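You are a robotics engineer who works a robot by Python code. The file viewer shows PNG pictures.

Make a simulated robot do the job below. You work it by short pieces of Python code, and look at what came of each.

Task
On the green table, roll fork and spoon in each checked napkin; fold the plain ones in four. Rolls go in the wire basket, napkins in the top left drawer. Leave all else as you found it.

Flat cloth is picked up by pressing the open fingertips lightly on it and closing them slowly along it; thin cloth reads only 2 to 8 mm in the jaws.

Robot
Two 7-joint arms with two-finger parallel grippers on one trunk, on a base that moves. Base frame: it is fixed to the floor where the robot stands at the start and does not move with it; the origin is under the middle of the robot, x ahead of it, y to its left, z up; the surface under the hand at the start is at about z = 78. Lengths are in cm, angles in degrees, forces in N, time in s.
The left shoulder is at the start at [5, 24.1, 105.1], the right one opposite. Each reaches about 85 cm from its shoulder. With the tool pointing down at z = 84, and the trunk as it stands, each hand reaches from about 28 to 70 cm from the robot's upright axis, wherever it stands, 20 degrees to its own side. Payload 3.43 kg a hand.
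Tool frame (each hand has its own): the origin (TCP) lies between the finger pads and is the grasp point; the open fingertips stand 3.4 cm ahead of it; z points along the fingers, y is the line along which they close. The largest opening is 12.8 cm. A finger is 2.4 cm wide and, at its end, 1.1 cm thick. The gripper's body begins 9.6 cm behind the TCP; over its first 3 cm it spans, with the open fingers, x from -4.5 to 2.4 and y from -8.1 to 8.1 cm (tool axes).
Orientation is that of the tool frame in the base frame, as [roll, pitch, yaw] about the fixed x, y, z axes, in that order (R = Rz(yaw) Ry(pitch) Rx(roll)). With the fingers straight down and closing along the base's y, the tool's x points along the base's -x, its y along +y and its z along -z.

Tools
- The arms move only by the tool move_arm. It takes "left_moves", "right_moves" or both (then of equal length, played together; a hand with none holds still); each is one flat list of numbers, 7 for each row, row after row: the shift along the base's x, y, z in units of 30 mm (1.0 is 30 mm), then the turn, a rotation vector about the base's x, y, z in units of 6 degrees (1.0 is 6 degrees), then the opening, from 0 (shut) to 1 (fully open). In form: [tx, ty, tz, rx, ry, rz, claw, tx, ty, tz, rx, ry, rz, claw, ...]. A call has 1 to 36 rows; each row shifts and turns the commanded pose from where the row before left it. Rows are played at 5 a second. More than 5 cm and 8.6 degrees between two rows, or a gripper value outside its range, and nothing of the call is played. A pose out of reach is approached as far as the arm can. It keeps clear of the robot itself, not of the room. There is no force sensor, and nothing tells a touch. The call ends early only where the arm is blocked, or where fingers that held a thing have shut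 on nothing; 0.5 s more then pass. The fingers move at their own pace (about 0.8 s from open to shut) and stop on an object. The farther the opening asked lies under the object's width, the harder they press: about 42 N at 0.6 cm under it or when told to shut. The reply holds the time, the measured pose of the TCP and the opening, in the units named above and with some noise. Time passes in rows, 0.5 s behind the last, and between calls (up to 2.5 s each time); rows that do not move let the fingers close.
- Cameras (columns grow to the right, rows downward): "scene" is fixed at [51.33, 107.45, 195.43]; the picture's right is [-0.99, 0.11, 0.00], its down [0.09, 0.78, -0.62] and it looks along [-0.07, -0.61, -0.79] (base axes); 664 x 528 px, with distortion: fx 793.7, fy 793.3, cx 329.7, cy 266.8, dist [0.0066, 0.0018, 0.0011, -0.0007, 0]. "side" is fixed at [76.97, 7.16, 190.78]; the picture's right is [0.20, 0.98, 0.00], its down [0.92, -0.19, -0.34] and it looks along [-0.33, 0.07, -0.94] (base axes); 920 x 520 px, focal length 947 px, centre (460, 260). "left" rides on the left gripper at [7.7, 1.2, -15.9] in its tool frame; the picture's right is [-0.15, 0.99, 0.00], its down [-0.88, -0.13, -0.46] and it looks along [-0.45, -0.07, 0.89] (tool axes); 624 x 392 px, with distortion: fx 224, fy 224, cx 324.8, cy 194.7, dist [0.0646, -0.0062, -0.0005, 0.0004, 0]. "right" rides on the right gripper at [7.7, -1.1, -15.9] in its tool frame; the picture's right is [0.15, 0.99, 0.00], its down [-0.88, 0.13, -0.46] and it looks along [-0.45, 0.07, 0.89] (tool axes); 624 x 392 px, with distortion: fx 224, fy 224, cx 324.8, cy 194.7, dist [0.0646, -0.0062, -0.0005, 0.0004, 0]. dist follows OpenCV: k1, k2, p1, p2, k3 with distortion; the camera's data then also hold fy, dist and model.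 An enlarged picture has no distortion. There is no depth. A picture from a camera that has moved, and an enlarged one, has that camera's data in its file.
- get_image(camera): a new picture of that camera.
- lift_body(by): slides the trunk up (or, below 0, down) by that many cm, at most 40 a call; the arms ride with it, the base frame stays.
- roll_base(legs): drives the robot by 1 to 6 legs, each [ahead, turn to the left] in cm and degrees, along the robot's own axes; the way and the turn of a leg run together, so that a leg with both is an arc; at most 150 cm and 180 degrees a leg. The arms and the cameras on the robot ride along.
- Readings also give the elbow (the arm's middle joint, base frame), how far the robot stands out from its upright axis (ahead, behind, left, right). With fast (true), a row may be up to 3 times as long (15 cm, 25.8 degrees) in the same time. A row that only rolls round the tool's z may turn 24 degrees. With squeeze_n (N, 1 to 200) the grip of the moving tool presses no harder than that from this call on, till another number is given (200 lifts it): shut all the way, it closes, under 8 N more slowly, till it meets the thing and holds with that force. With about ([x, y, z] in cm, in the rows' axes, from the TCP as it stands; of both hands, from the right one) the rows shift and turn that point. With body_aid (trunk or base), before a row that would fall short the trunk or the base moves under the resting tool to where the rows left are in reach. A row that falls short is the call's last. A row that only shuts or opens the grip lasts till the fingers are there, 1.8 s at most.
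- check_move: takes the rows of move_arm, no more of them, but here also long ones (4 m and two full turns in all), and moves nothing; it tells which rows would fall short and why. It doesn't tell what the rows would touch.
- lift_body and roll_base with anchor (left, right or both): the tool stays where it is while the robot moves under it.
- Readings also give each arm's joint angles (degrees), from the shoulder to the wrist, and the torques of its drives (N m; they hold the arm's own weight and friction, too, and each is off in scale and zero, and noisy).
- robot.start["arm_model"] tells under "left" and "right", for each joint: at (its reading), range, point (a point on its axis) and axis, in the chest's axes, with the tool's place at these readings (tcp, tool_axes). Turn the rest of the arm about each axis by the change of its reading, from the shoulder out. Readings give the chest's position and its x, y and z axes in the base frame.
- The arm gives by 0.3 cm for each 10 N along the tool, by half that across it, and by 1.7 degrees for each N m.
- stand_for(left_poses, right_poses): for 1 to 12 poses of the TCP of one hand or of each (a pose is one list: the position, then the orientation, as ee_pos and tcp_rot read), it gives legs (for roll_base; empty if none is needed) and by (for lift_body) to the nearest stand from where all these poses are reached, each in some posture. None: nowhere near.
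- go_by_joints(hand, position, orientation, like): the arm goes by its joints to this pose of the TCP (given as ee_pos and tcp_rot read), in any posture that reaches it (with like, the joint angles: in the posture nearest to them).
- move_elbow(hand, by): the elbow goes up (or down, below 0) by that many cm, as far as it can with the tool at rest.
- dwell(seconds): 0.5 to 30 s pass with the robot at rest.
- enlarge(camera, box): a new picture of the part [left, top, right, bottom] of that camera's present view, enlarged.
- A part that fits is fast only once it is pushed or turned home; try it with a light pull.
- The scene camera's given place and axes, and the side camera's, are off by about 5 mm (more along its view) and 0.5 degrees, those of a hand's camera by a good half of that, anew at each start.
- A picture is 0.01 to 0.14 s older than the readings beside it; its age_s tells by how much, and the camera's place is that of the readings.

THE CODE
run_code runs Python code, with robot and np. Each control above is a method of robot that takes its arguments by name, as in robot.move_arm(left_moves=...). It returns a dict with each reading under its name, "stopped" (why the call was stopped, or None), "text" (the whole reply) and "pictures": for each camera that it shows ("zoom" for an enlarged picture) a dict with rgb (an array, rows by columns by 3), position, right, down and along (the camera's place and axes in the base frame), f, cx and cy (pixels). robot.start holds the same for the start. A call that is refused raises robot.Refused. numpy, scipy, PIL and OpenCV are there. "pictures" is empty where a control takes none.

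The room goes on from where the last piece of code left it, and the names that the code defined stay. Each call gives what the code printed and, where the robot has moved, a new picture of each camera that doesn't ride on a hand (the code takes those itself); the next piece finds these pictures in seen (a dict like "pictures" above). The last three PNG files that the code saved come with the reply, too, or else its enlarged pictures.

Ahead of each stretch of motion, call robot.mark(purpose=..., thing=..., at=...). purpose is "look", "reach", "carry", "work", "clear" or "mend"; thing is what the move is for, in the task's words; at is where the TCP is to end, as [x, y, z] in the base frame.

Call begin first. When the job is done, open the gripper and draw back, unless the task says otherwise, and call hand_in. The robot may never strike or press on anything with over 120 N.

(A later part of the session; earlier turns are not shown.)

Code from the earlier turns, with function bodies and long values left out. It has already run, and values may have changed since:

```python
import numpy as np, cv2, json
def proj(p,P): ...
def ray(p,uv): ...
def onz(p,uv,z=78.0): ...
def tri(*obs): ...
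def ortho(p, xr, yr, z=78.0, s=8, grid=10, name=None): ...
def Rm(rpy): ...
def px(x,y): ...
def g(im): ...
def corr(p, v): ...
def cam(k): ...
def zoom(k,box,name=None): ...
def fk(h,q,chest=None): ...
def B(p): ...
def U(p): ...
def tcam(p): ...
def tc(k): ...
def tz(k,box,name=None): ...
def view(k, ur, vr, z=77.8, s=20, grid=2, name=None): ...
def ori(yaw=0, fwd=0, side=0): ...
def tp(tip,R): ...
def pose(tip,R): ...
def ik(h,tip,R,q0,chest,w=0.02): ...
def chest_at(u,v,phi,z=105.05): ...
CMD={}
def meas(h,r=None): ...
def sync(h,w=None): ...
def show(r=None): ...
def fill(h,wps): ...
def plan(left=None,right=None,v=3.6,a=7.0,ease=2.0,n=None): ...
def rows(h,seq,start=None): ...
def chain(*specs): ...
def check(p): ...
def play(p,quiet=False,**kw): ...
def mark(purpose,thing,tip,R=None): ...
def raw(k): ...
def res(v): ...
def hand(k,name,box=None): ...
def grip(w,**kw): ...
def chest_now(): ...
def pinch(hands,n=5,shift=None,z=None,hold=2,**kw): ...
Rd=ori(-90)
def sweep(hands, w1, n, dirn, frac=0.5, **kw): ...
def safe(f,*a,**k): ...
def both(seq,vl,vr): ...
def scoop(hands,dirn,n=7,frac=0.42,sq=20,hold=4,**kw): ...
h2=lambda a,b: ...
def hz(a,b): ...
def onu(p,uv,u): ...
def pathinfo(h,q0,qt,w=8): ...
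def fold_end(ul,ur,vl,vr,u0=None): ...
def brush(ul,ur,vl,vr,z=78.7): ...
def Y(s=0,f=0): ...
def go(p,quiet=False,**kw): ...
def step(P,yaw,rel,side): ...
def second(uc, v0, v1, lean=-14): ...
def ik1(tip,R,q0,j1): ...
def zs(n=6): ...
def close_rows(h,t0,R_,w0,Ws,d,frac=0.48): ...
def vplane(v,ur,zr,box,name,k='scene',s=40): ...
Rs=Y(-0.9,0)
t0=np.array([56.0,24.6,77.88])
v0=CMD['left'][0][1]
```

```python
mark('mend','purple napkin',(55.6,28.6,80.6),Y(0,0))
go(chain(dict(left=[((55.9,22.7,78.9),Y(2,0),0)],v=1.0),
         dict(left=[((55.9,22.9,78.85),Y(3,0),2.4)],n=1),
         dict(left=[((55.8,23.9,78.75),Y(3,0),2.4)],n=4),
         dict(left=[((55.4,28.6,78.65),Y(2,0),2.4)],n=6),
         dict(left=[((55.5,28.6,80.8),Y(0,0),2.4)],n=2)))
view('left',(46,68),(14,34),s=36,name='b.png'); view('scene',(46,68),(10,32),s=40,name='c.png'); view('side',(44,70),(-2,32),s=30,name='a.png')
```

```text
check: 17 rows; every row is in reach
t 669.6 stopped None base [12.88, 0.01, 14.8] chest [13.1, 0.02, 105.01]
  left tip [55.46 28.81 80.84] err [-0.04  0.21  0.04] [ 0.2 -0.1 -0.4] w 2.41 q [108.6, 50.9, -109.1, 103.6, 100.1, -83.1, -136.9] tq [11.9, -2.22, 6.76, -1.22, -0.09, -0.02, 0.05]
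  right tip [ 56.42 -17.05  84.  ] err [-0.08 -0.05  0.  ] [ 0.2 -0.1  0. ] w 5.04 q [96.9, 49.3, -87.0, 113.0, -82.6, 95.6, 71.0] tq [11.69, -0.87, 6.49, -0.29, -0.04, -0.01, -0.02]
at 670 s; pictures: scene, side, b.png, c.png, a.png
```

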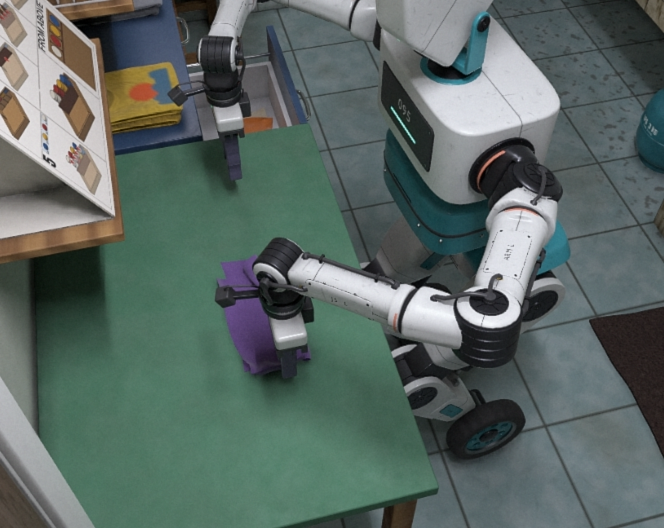

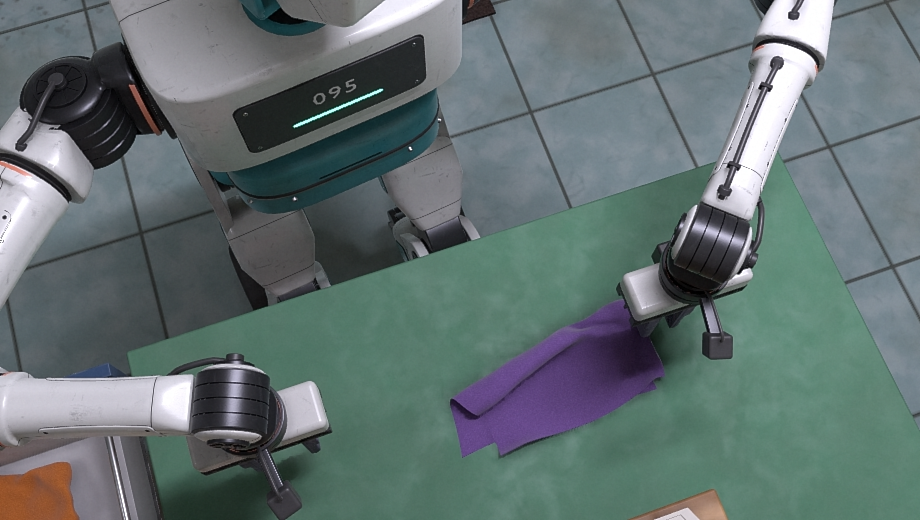

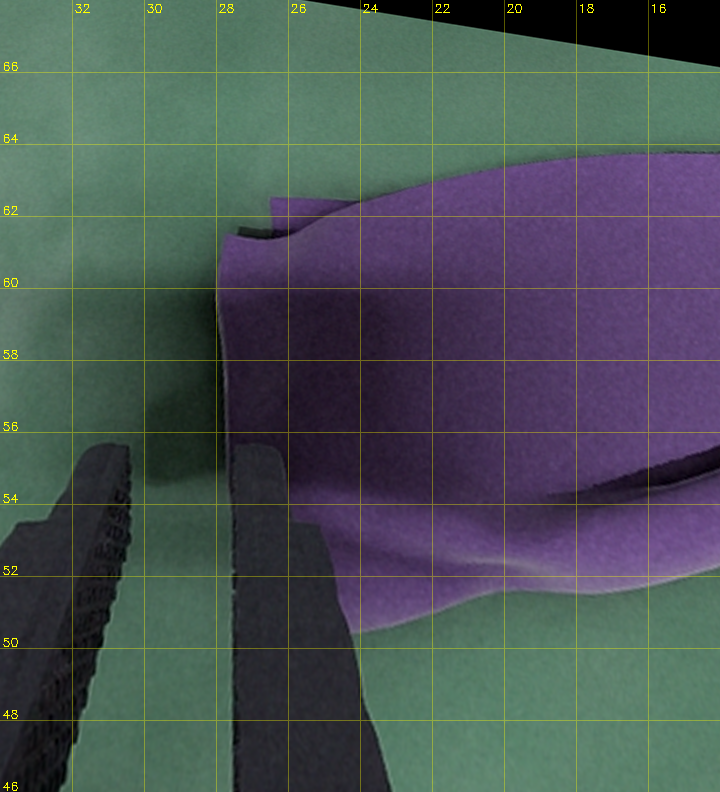

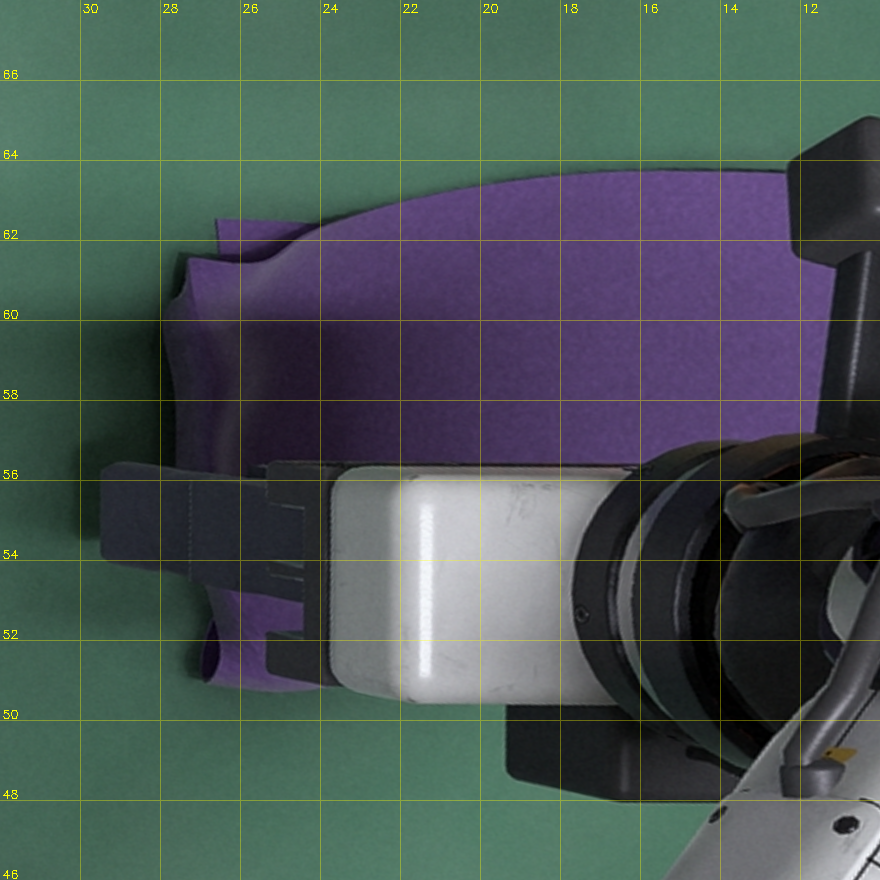

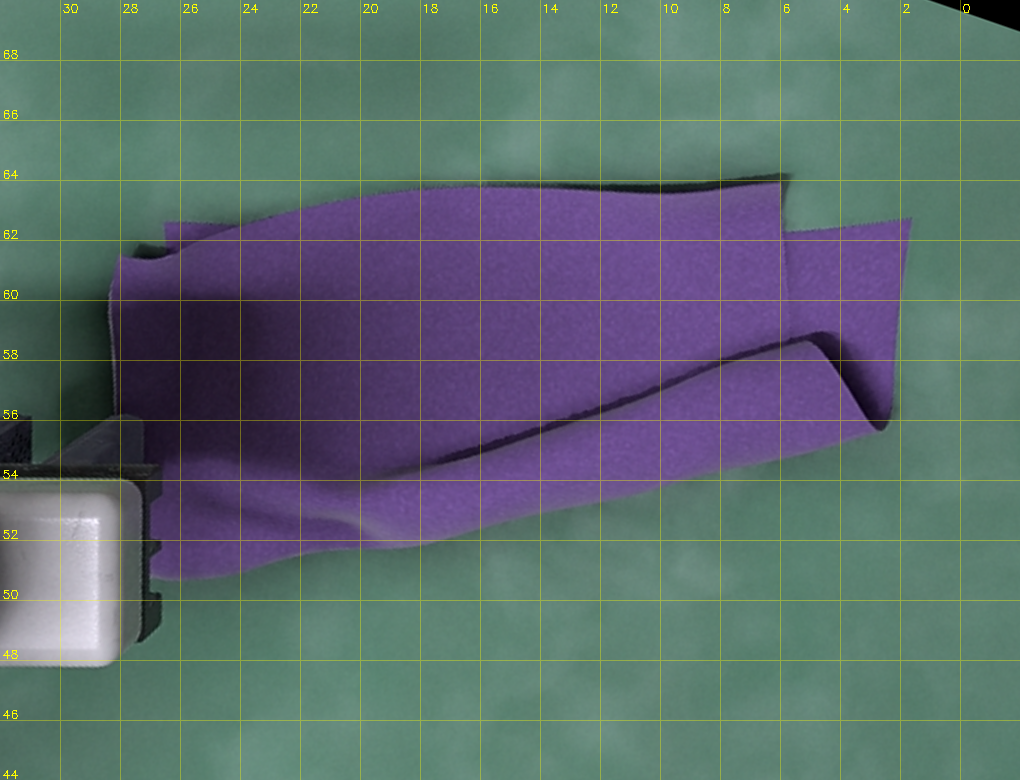

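```python
tz('scene',[225,325,325,390],'a.png'); hand('left','b.png',[290,90,470,240]); tz('side',[440,290,680,470],'c.png')
```

```text
at 670 s; pictures: a.png, b.png, c.png
```

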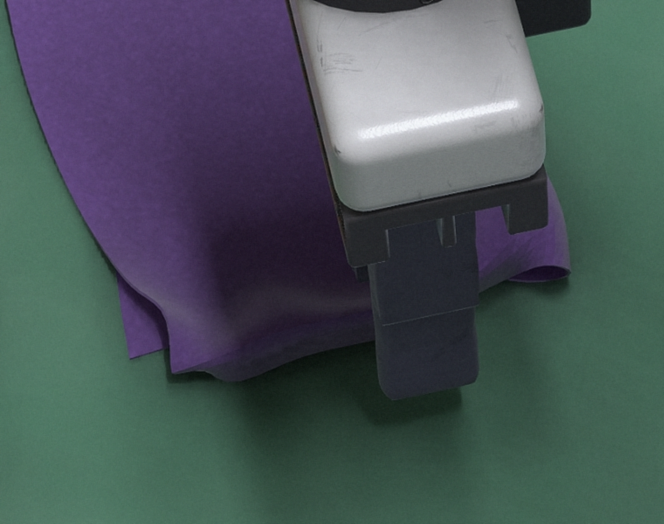

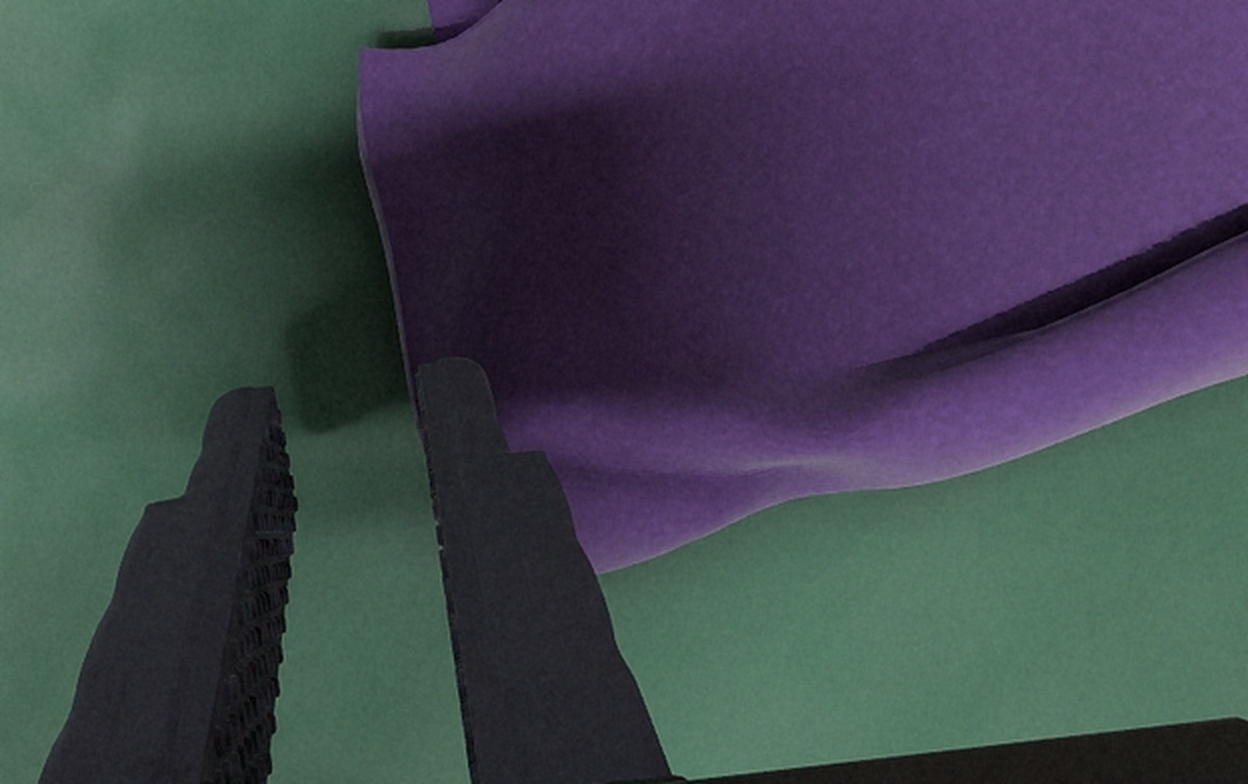

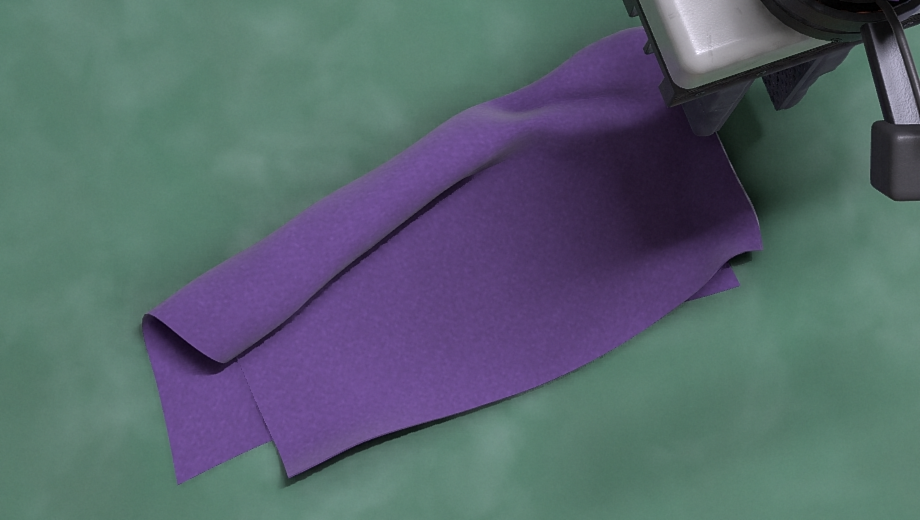

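```python
Rp=ori(-90,1.5)
mark('mend','purple napkin',(63.0,8.0,78.05),Rp)
go(chain(dict(right=[((58.5,-9,84),ori(-155),4.2),((62.3,4,82.5),ori(-105),3.4),((63.0,7.9,80.2),Rp,3.4)],
              left=[((56.5,28.6,82),ori(-155),3.0),((59.5,28,82.5),ori(-105),3.4),((60.8,27.5,82),Rd,3.4)],v=2.8,a=8)))
view('right',(52,70),(-2,18),s=44,name='a.png'); hand('right','b.png',[220,90,400,230]); view('left',(48,68),(16,34),s=40,name='c.png')
```

```text
check: 14 rows; every row is in reach
t 672.9 stopped None base [12.88, 0.01, 14.8] chest [13.1, 0.01, 105.03]
  left tip [60.83 27.67 82.01] err [0.03 0.17 0.01] [-0.1  0.1 -0.3] w 3.31 q [109.7, 41.2, -111.7, 89.3, 105.1, -82.1, -52.8] tq [13.89, -0.72, 6.54, -1.35, -0.17, 0.0, -0.09]
  right tip [62.9   7.89 80.22] err [-0.1  -0.01  0.02] [ 0.2 -0.1  0.1] w 3.35 q [91.9, 1.3, -88.6, 67.4, -90.3, 91.4, -17.3] tq [15.34, -0.78, 6.09, 0.06, 0.02, 0.04, -0.07]
at 673 s; pictures: scene, side, a.png, b.png, c.png
```

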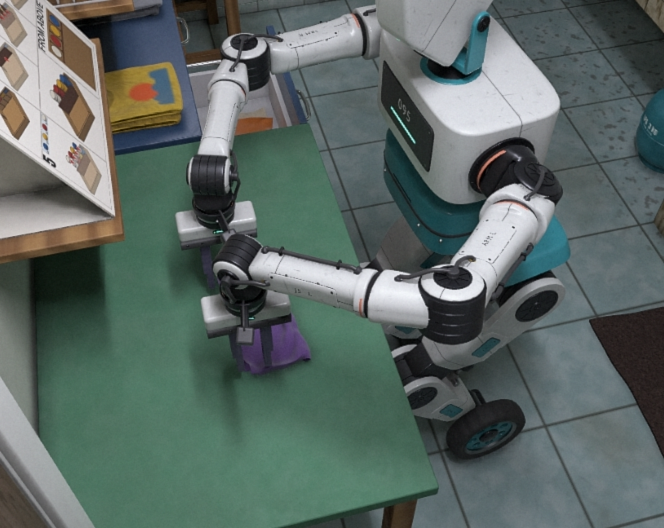

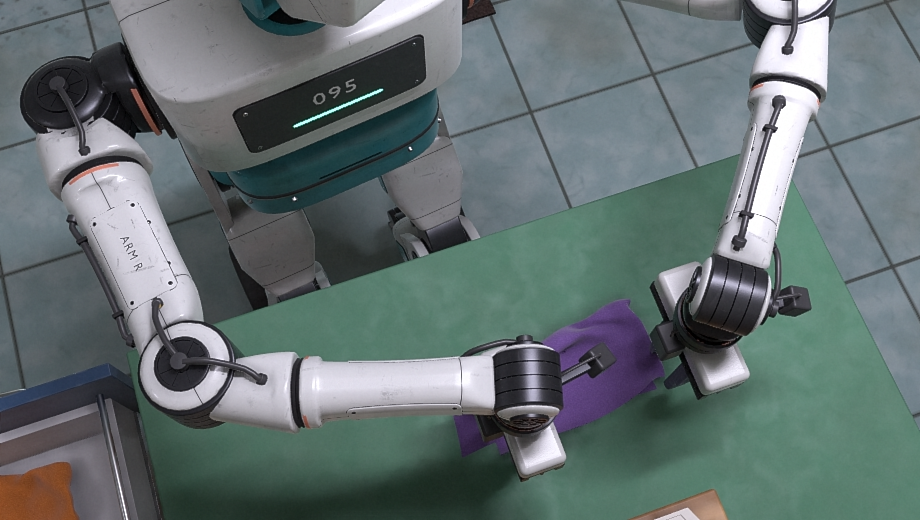

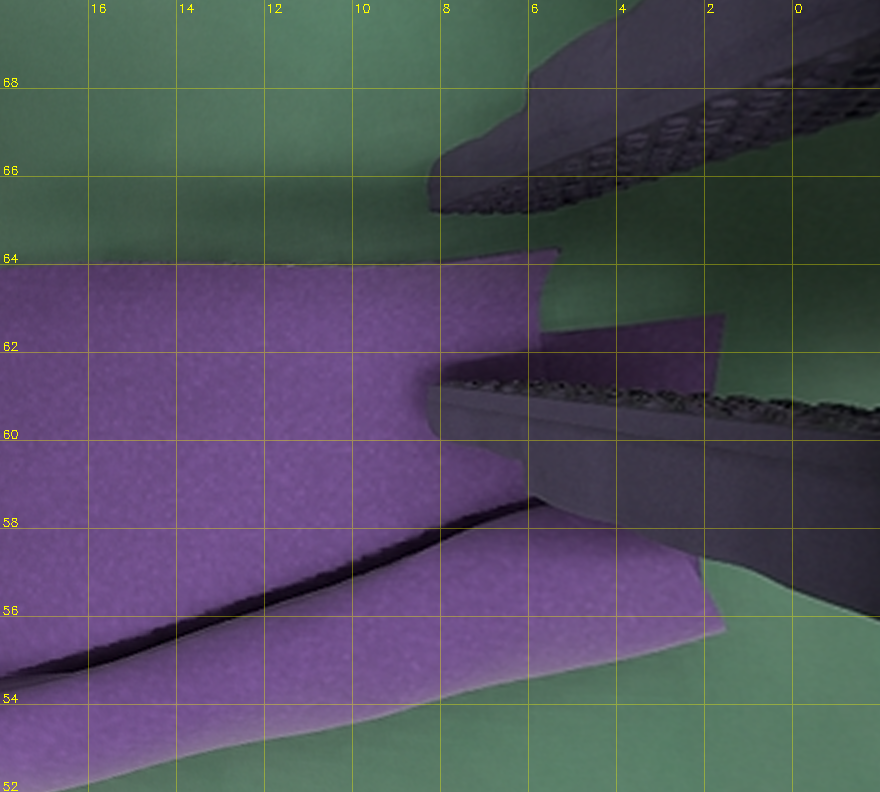

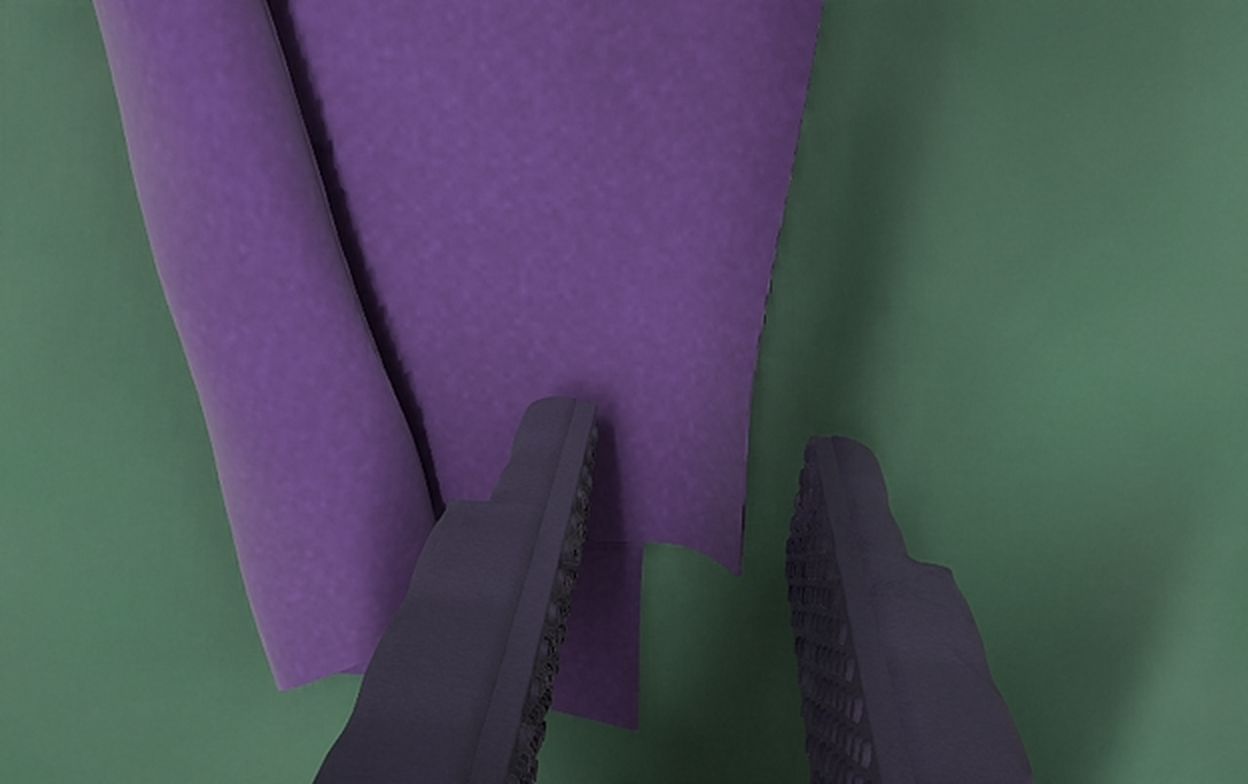

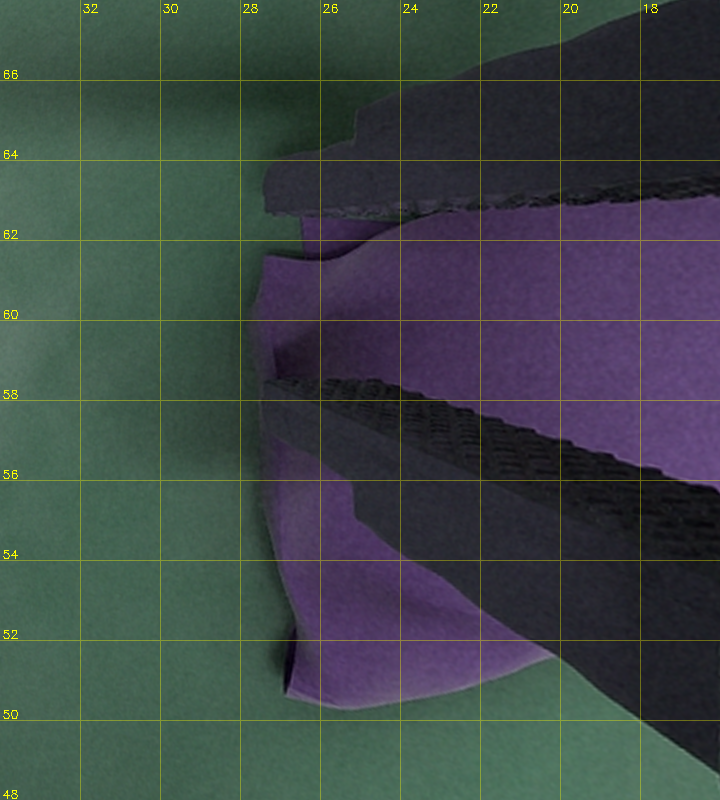

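```python
t0=np.array([63.0,7.8,78.07])
go(chain(dict(right=[(t0,Rp,3.4)],v=1.2)))
play(close_rows('right',t0,Rp,3.4,[3.0,2.6,2.1,1.7,1.3,0,0,0,0],(-1,0,0),frac=0.45),squeeze_n=25)
t1=CMD['right'][0].copy(); print(t1)
go(chain(dict(right=[(t1+[0,0,0.8],Rp,0),(t1+[-0.3,-0.8,1.8],Rd,0)],v=0.8)),squeeze_n=25)
view('right',(52,70),(-2,18),s=44,name='a.png'); hand('right','b.png',[220,90,400,230]); view('left',(48,68),(16,34),s=40,name='c.png')
```

```text
check: 4 rows; every row is in reach
t 674.0 stopped None base [12.87, 0.01, 14.8] chest [13.06, 0.01, 105.04]
  left tip [60.81 27.7  82.06] err [0.01 0.2  0.06] [-0.1  0.  -0.4] w 3.31 q [109.8, 41.2, -111.7, 89.4, 105.1, -82.1, -52.9] tq [13.16, -1.57, 6.75, -1.56, -0.08, 0.0, 0.0]
  right tip [62.95  7.8  78.26] err [-0.05  0.    0.19] [0.1 0.  0.1] w 3.35 q [90.1, 1.4, -89.8, 67.4, -91.4, 89.7, -17.4] tq [13.51, -0.78, 5.25, 0.23, 0.0, -0.09, 0.0]
t 676.5 stopped None base [12.88, 0.01, 14.8] chest [13.08, 0.02, 105.03]
  left tip [60.81 27.7  82.03] err [0.01 0.2  0.03] [-0.1  0.  -0.4] w 3.31 q [109.8, 41.2, -111.7, 89.4, 105.1, -82.1, -52.9] tq [13.65, -1.47, 6.67, -1.36, -0.03, -0.07, 0.0]
  right tip [61.47  7.83 78.22] err [-0.    0.03  0.15] [0.1 0.  0.1] w 0.18 q [90.1, 2.4, -89.8, 71.6, -91.4, 89.8, -14.2] tq [13.12, -0.42, 5.12, 0.79, 0.34, 0.23, 0.02]
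[61.47  7.8  78.07]
check: 5 rows; every row is in reach
t 677.8 stopped None base [12.88, 0.01, 14.8] chest [13.1, 0.02, 105.03]
  left tip [60.83 27.7  82.03] err [0.03 0.2  0.03] [-0.1  0.  -0.4] w 3.31 q [109.8, 41.2, -111.6, 89.4, 105.1, -82.1, -52.9] tq [13.39, -1.26, 6.63, -1.58, -0.12, -0.05, 0.0]
  right tip [61.06  7.01 79.85] err [-0.11  0.01 -0.02] [0.4 0.2 0.2] w 0.18 q [91.2, 4.0, -88.3, 72.5, -89.1, 91.7, -14.9] tq [14.88, 0.24, 6.64, 0.43, 0.03, 0.03, 0.05]
at 678 s; pictures: scene, side, a.png, b.png, c.png
```

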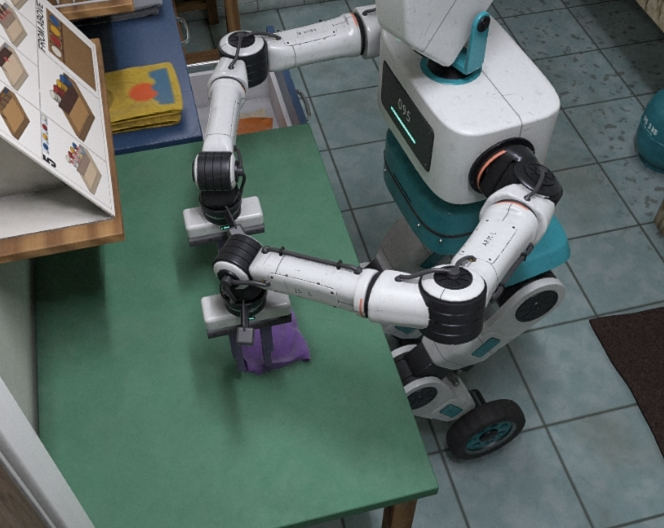

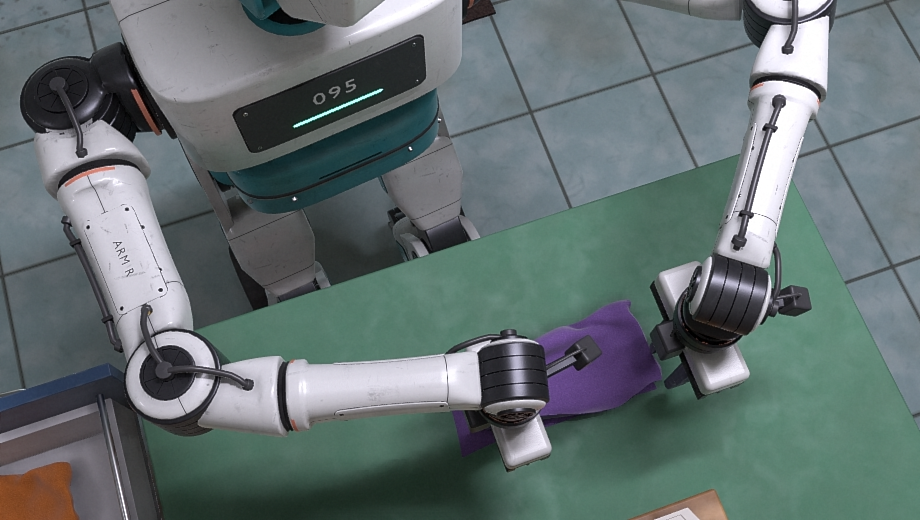

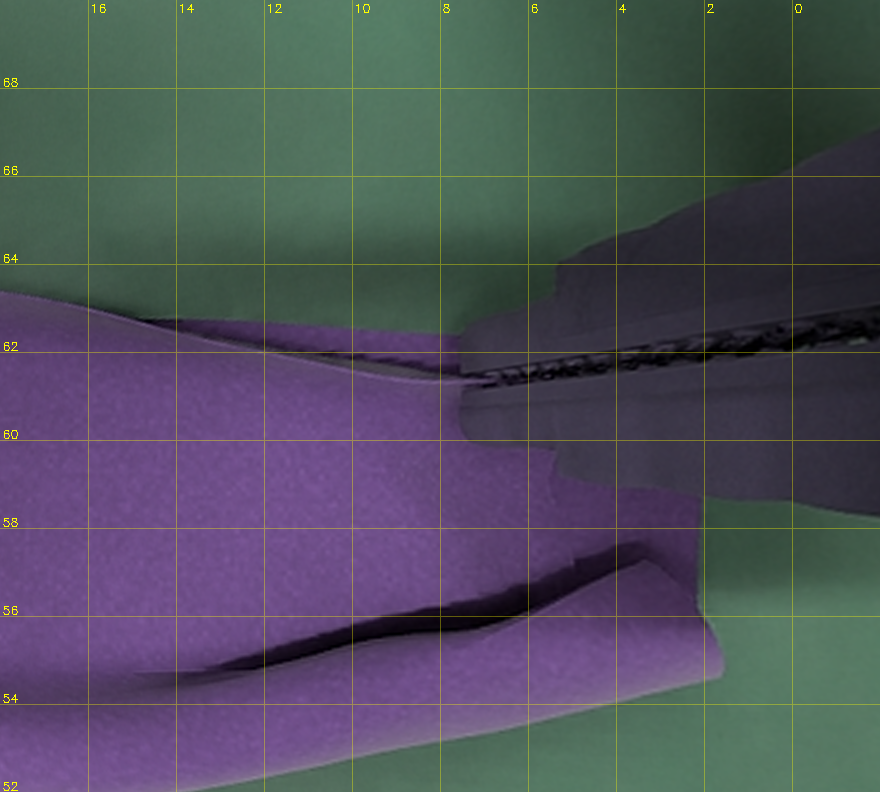

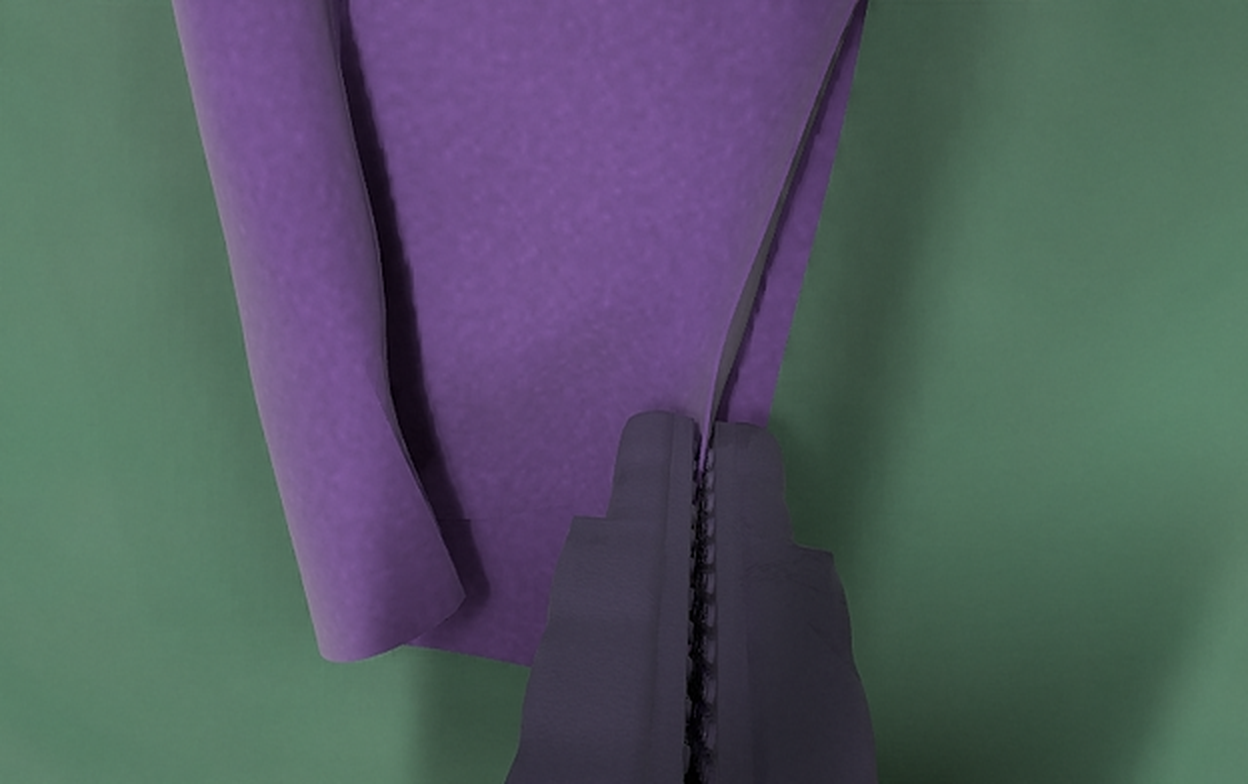

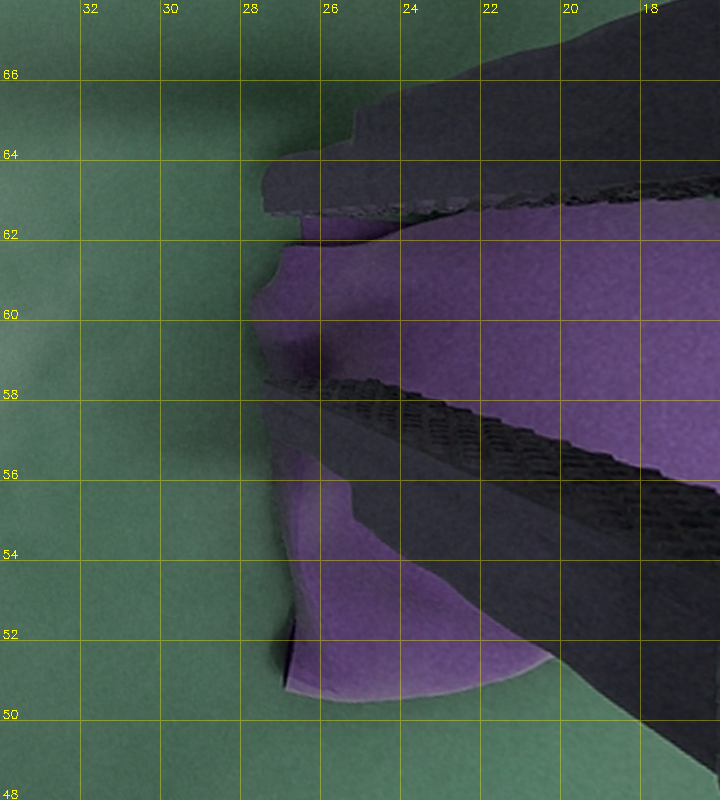

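```python
mark('mend','purple napkin',(60.0,3.9,80.4),Rd)
go(chain(dict(right=[((60.5,5.3,80.3),Rd,0),((60.0,3.9,80.4),Rd,0)],v=0.7)),squeeze_n=25)
view('right',(46,70),(-4,20),s=36,name='a.png'); view('side',(44,70),(-2,32),s=30,name='b.png'); view('left',(48,68),(16,34),s=40,name='c.png')
```

```text
check: 7 rows; every row is in reach
t 679.7 stopped None base [12.88, 0.01, 14.8] chest [13.1, 0.02, 105.03]
  left tip [60.82 27.7  82.03] err [0.02 0.2  0.03] [-0.1  0.1 -0.4] w 3.31 q [109.8, 41.2, -111.7, 89.4, 105.1, -82.1, -52.9] tq [13.47, -1.63, 6.63, -1.55, -0.07, -0.05, -0.03]
  right tip [59.9   3.87 80.37] err [-0.1  -0.03 -0.03] [-0.1  0.1  0.2] w 0.18 q [91.7, 10.1, -88.0, 81.4, -88.6, 92.6, -12.1] tq [15.09, 0.1, 6.79, 0.14, 0.09, 0.02, -0.01]
at 680 s; pictures: scene, side, a.png, b.png, c.png
```

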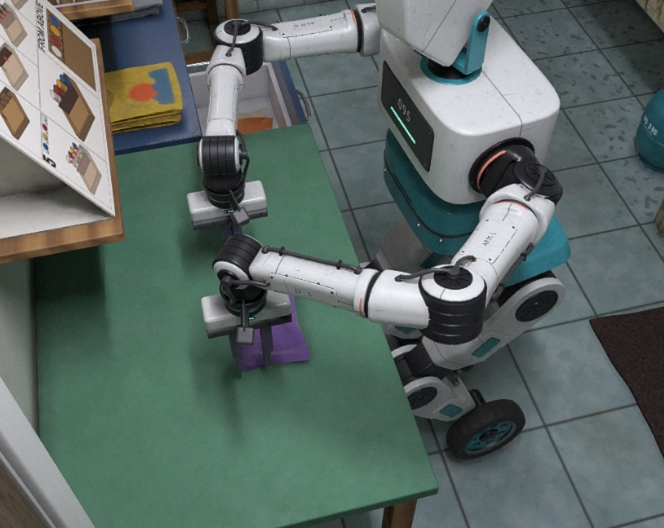

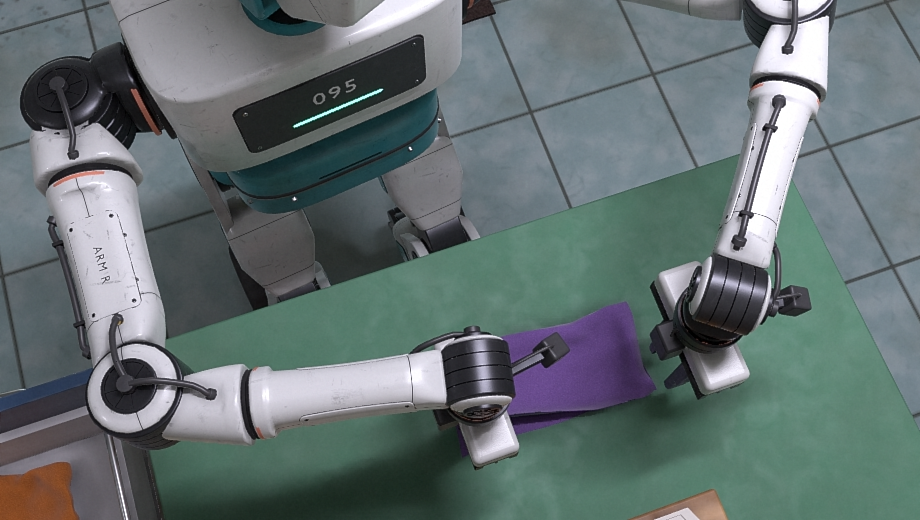

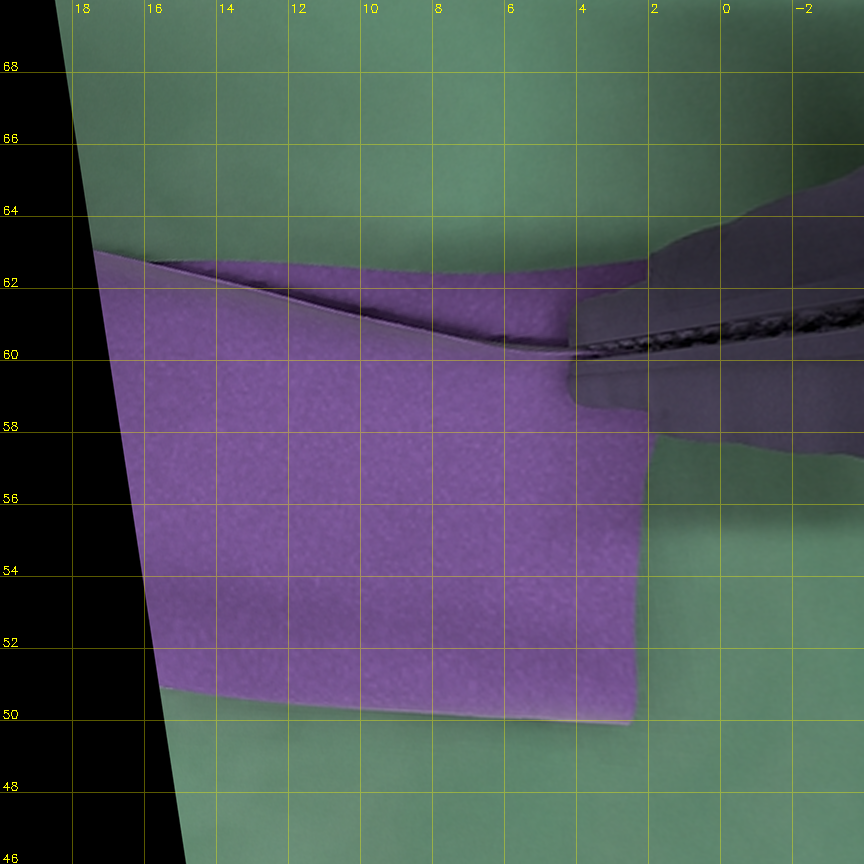

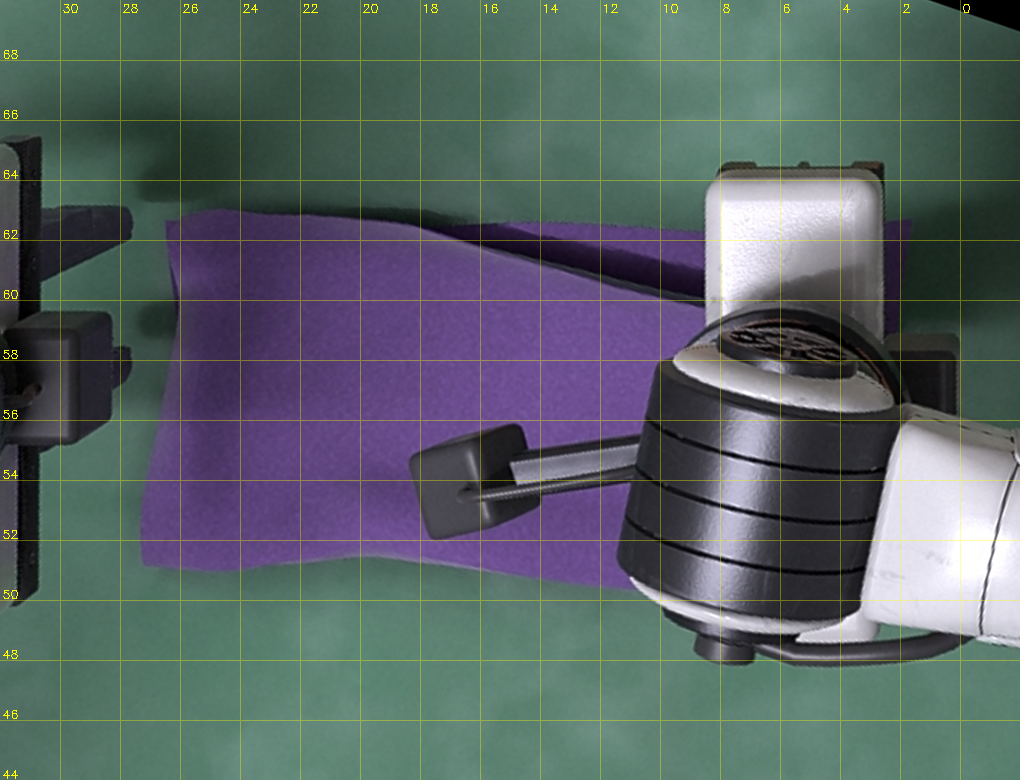

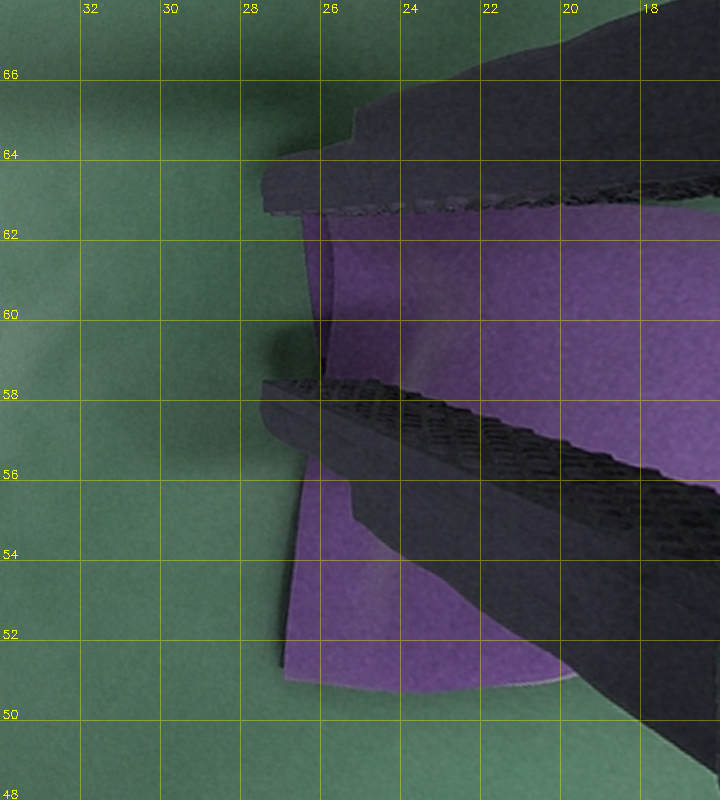

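```python
mark('mend','purple napkin',(60.6,2.95,78.8),ori(-90,-6))
go(chain(dict(right=[((60.3,3.1,79.7),ori(-90,-4),0),((60.6,2.95,78.85),ori(-90,-6),0)],v=0.7)),squeeze_n=25)
go(chain(dict(right=[((60.7,2.95,78.85),ori(-90,-6),2.4)],n=1),dict(right=[((61.8,2.95,78.8),ori(-90,-4),2.4)],n=4)))
view('right',(46,70),(-4,20),s=36,name='a.png'); hand('right','b.png',[220,90,400,230]); view('scene',(46,68),(10,32),s=40,name='c.png')
```

```text
check: 6 rows; every row is in reach
t 681.2 stopped None base [12.88, 0.01, 14.8] chest [13.09, 0.04, 105.03]
  left tip [60.82 27.72 82.02] err [0.02 0.22 0.02] [-0.1  0.  -0.4] w 3.31 q [109.8, 41.2, -111.7, 89.4, 105.1, -82.1, -52.9] tq [13.51, -1.64, 6.67, -1.55, -0.07, -0.02, -0.03]
  right tip [60.5   2.96 78.89] err [-0.1   0.01  0.04] [ 0.2 -0.2  0.3] w 0.18 q [89.3, 10.0, -87.6, 74.8, -85.6, 93.7, -18.6] tq [15.55, -0.39, 6.36, 0.7, 0.04, -0.03, 0.03]
check: 5 rows; every row is in reach
t 682.4 stopped None base [12.88, 0.01, 14.8] chest [13.1, 0.02, 105.03]
  left tip [60.82 27.7  82.03] err [0.02 0.2  0.03] [-0.1  0.1 -0.4] w 3.31 q [109.8, 41.2, -111.7, 89.4, 105.1, -82.1, -52.9] tq [13.41, -1.84, 6.66, -1.65, -0.11, -0.02, -0.02]
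  right tip [61.69  2.93 78.83] err [-0.11 -0.02  0.03] [0.2 0.2 0.3] w 2.38 q [89.6, 9.7, -88.0, 73.6, -86.9, 93.0, -19.5] tq [16.17, -0.61, 6.28, 0.8, 0.03, 0.09, 0.02]
at 682 s; pictures: scene, side, a.png, b.png, c.png
```

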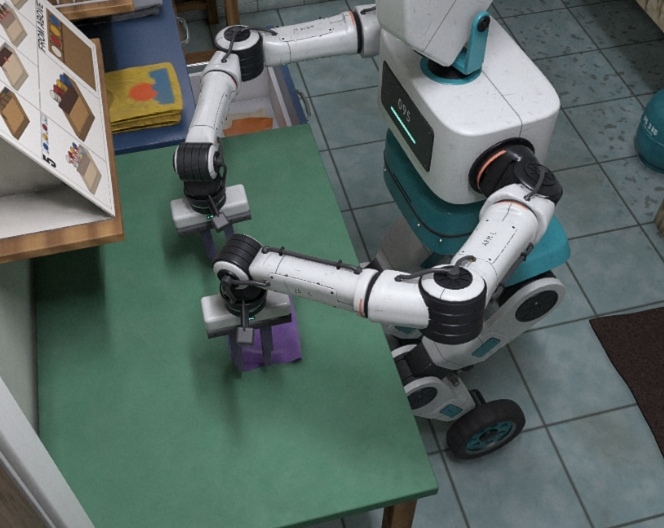

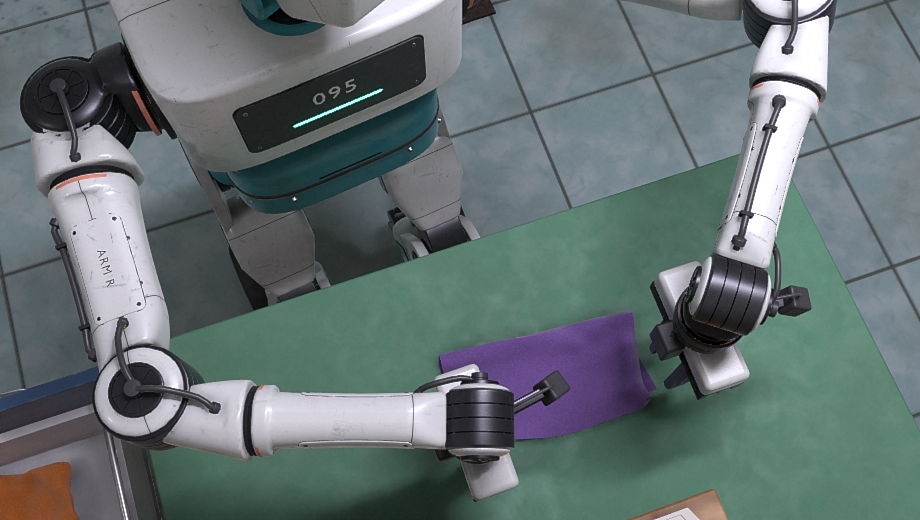

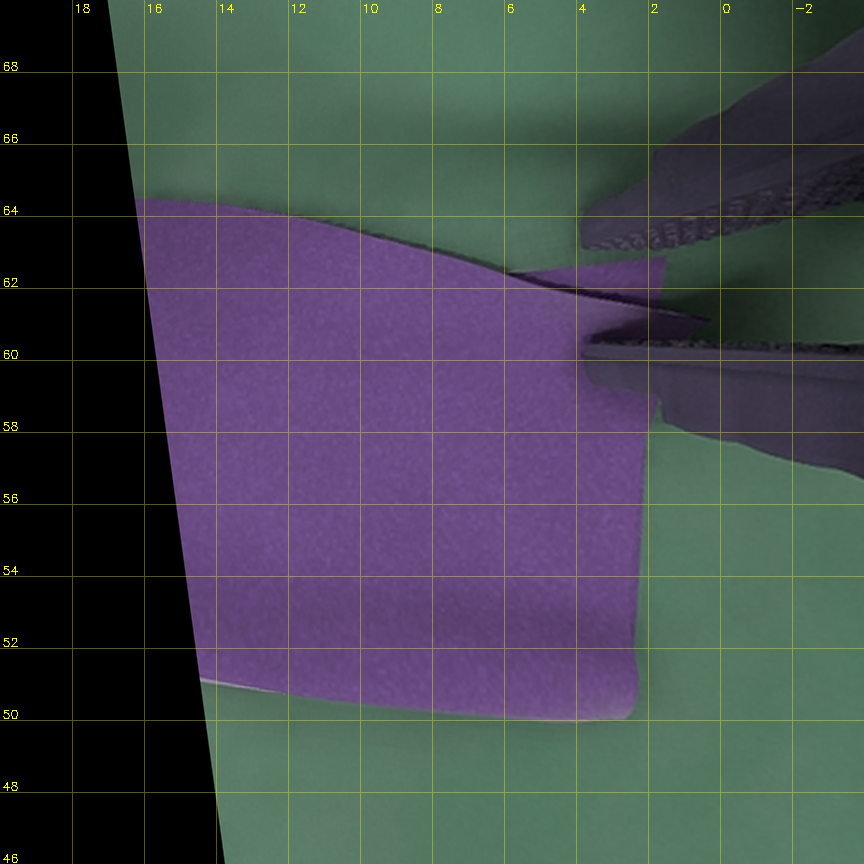

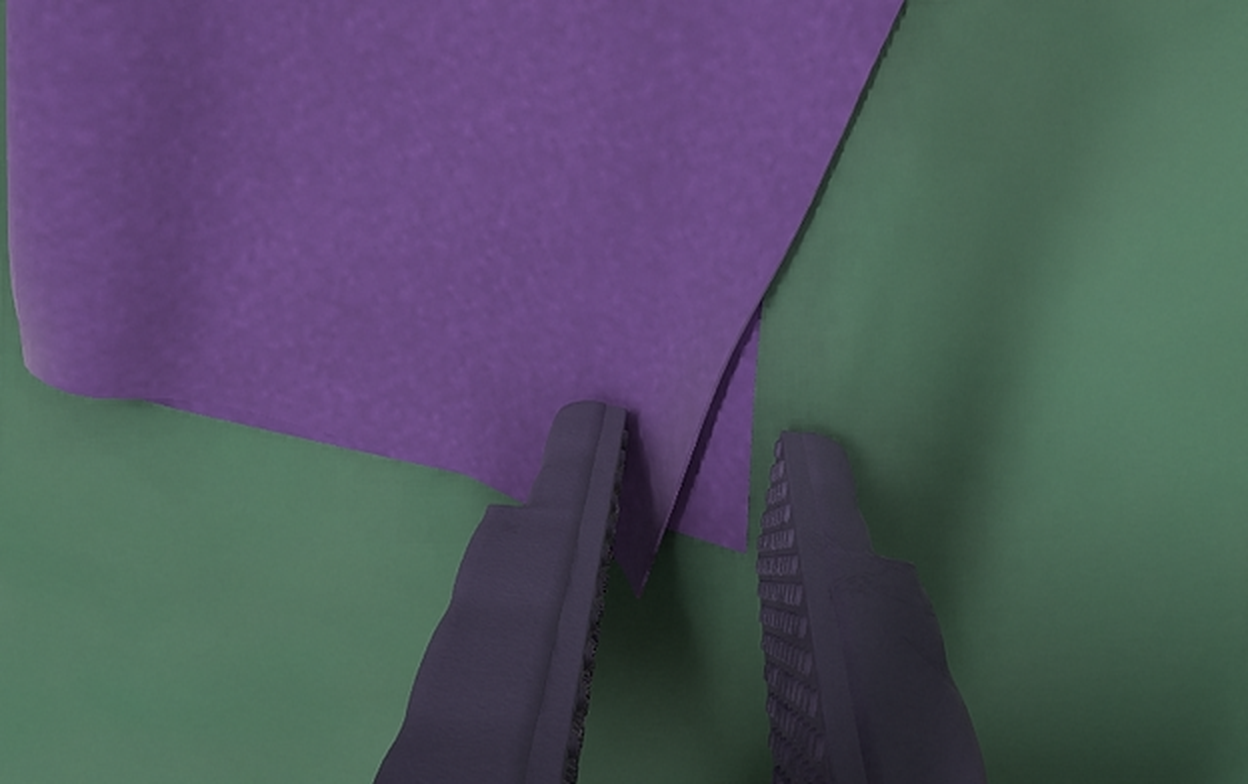

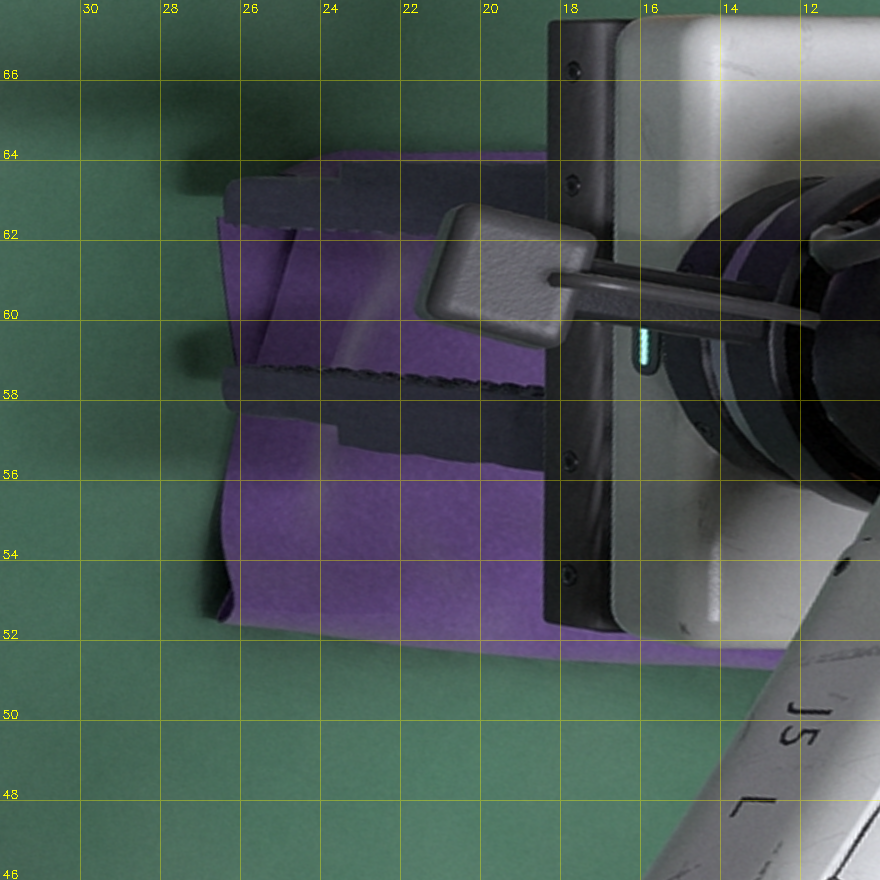

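```python
mark('mend','purple napkin',(65.0,2.9,78.7),Rd)
go(chain(dict(right=[((64.9,2.9,78.65),Rd,2.4)],n=5),dict(right=[((65.0,2.8,80.6),Rd,2.4)],n=1)),quiet=True)
Rs=Y(-0.9,0)
mark('reach','purple napkin',(59.2,23.6,77.88),Rs)
go(chain(dict(left=[((60.6,27.0,82),ori(-105),4.4),((59.8,25,82),ori(-155),4.4),((59.2,23.8,80.4),Rs,4.4)],
              right=[((64.0,0.5,82.5),ori(-103),4.4),((59.5,-10,84),ori(-150),5.0),((56.5,-17,84),Y(0,0),5.0)],v=2.8,a=8)))
view('scene',(44,70),(-2,32),s=30,name='a.png'); view('left',(48,68),(16,32),s=44,name='b.png'); view('side',(44,70),(-2,32),s=30,name='c.png')
```

```text
check: 6 rows; every row is in reach
check: 14 rows; every row is in reach
t 687.3 stopped None base [12.88, 0.01, 14.8] chest [13.1, 0.03, 104.91]
  left tip [59.18 23.98 80.37] err [-0.02  0.18 -0.03] [ 0.   0.3 -0.4] w 4.43 q [105.6, 40.4, -107.2, 94.6, 102.2, -81.8, -135.5] tq [13.74, -0.53, 7.25, -0.95, 0.0, -0.05, 0.03]
  right tip [ 56.44 -16.98  83.99] err [-0.06  0.02 -0.01] [ 0.1 -0.2 -0.2] w 5.08 q [97.0, 49.1, -86.9, 113.0, -82.6, 95.7, 71.3] tq [12.16, -0.97, 6.14, -0.19, -0.12, 0.08, 0.06]
at 687 s; pictures: scene, side, a.png, b.png, c.png
```

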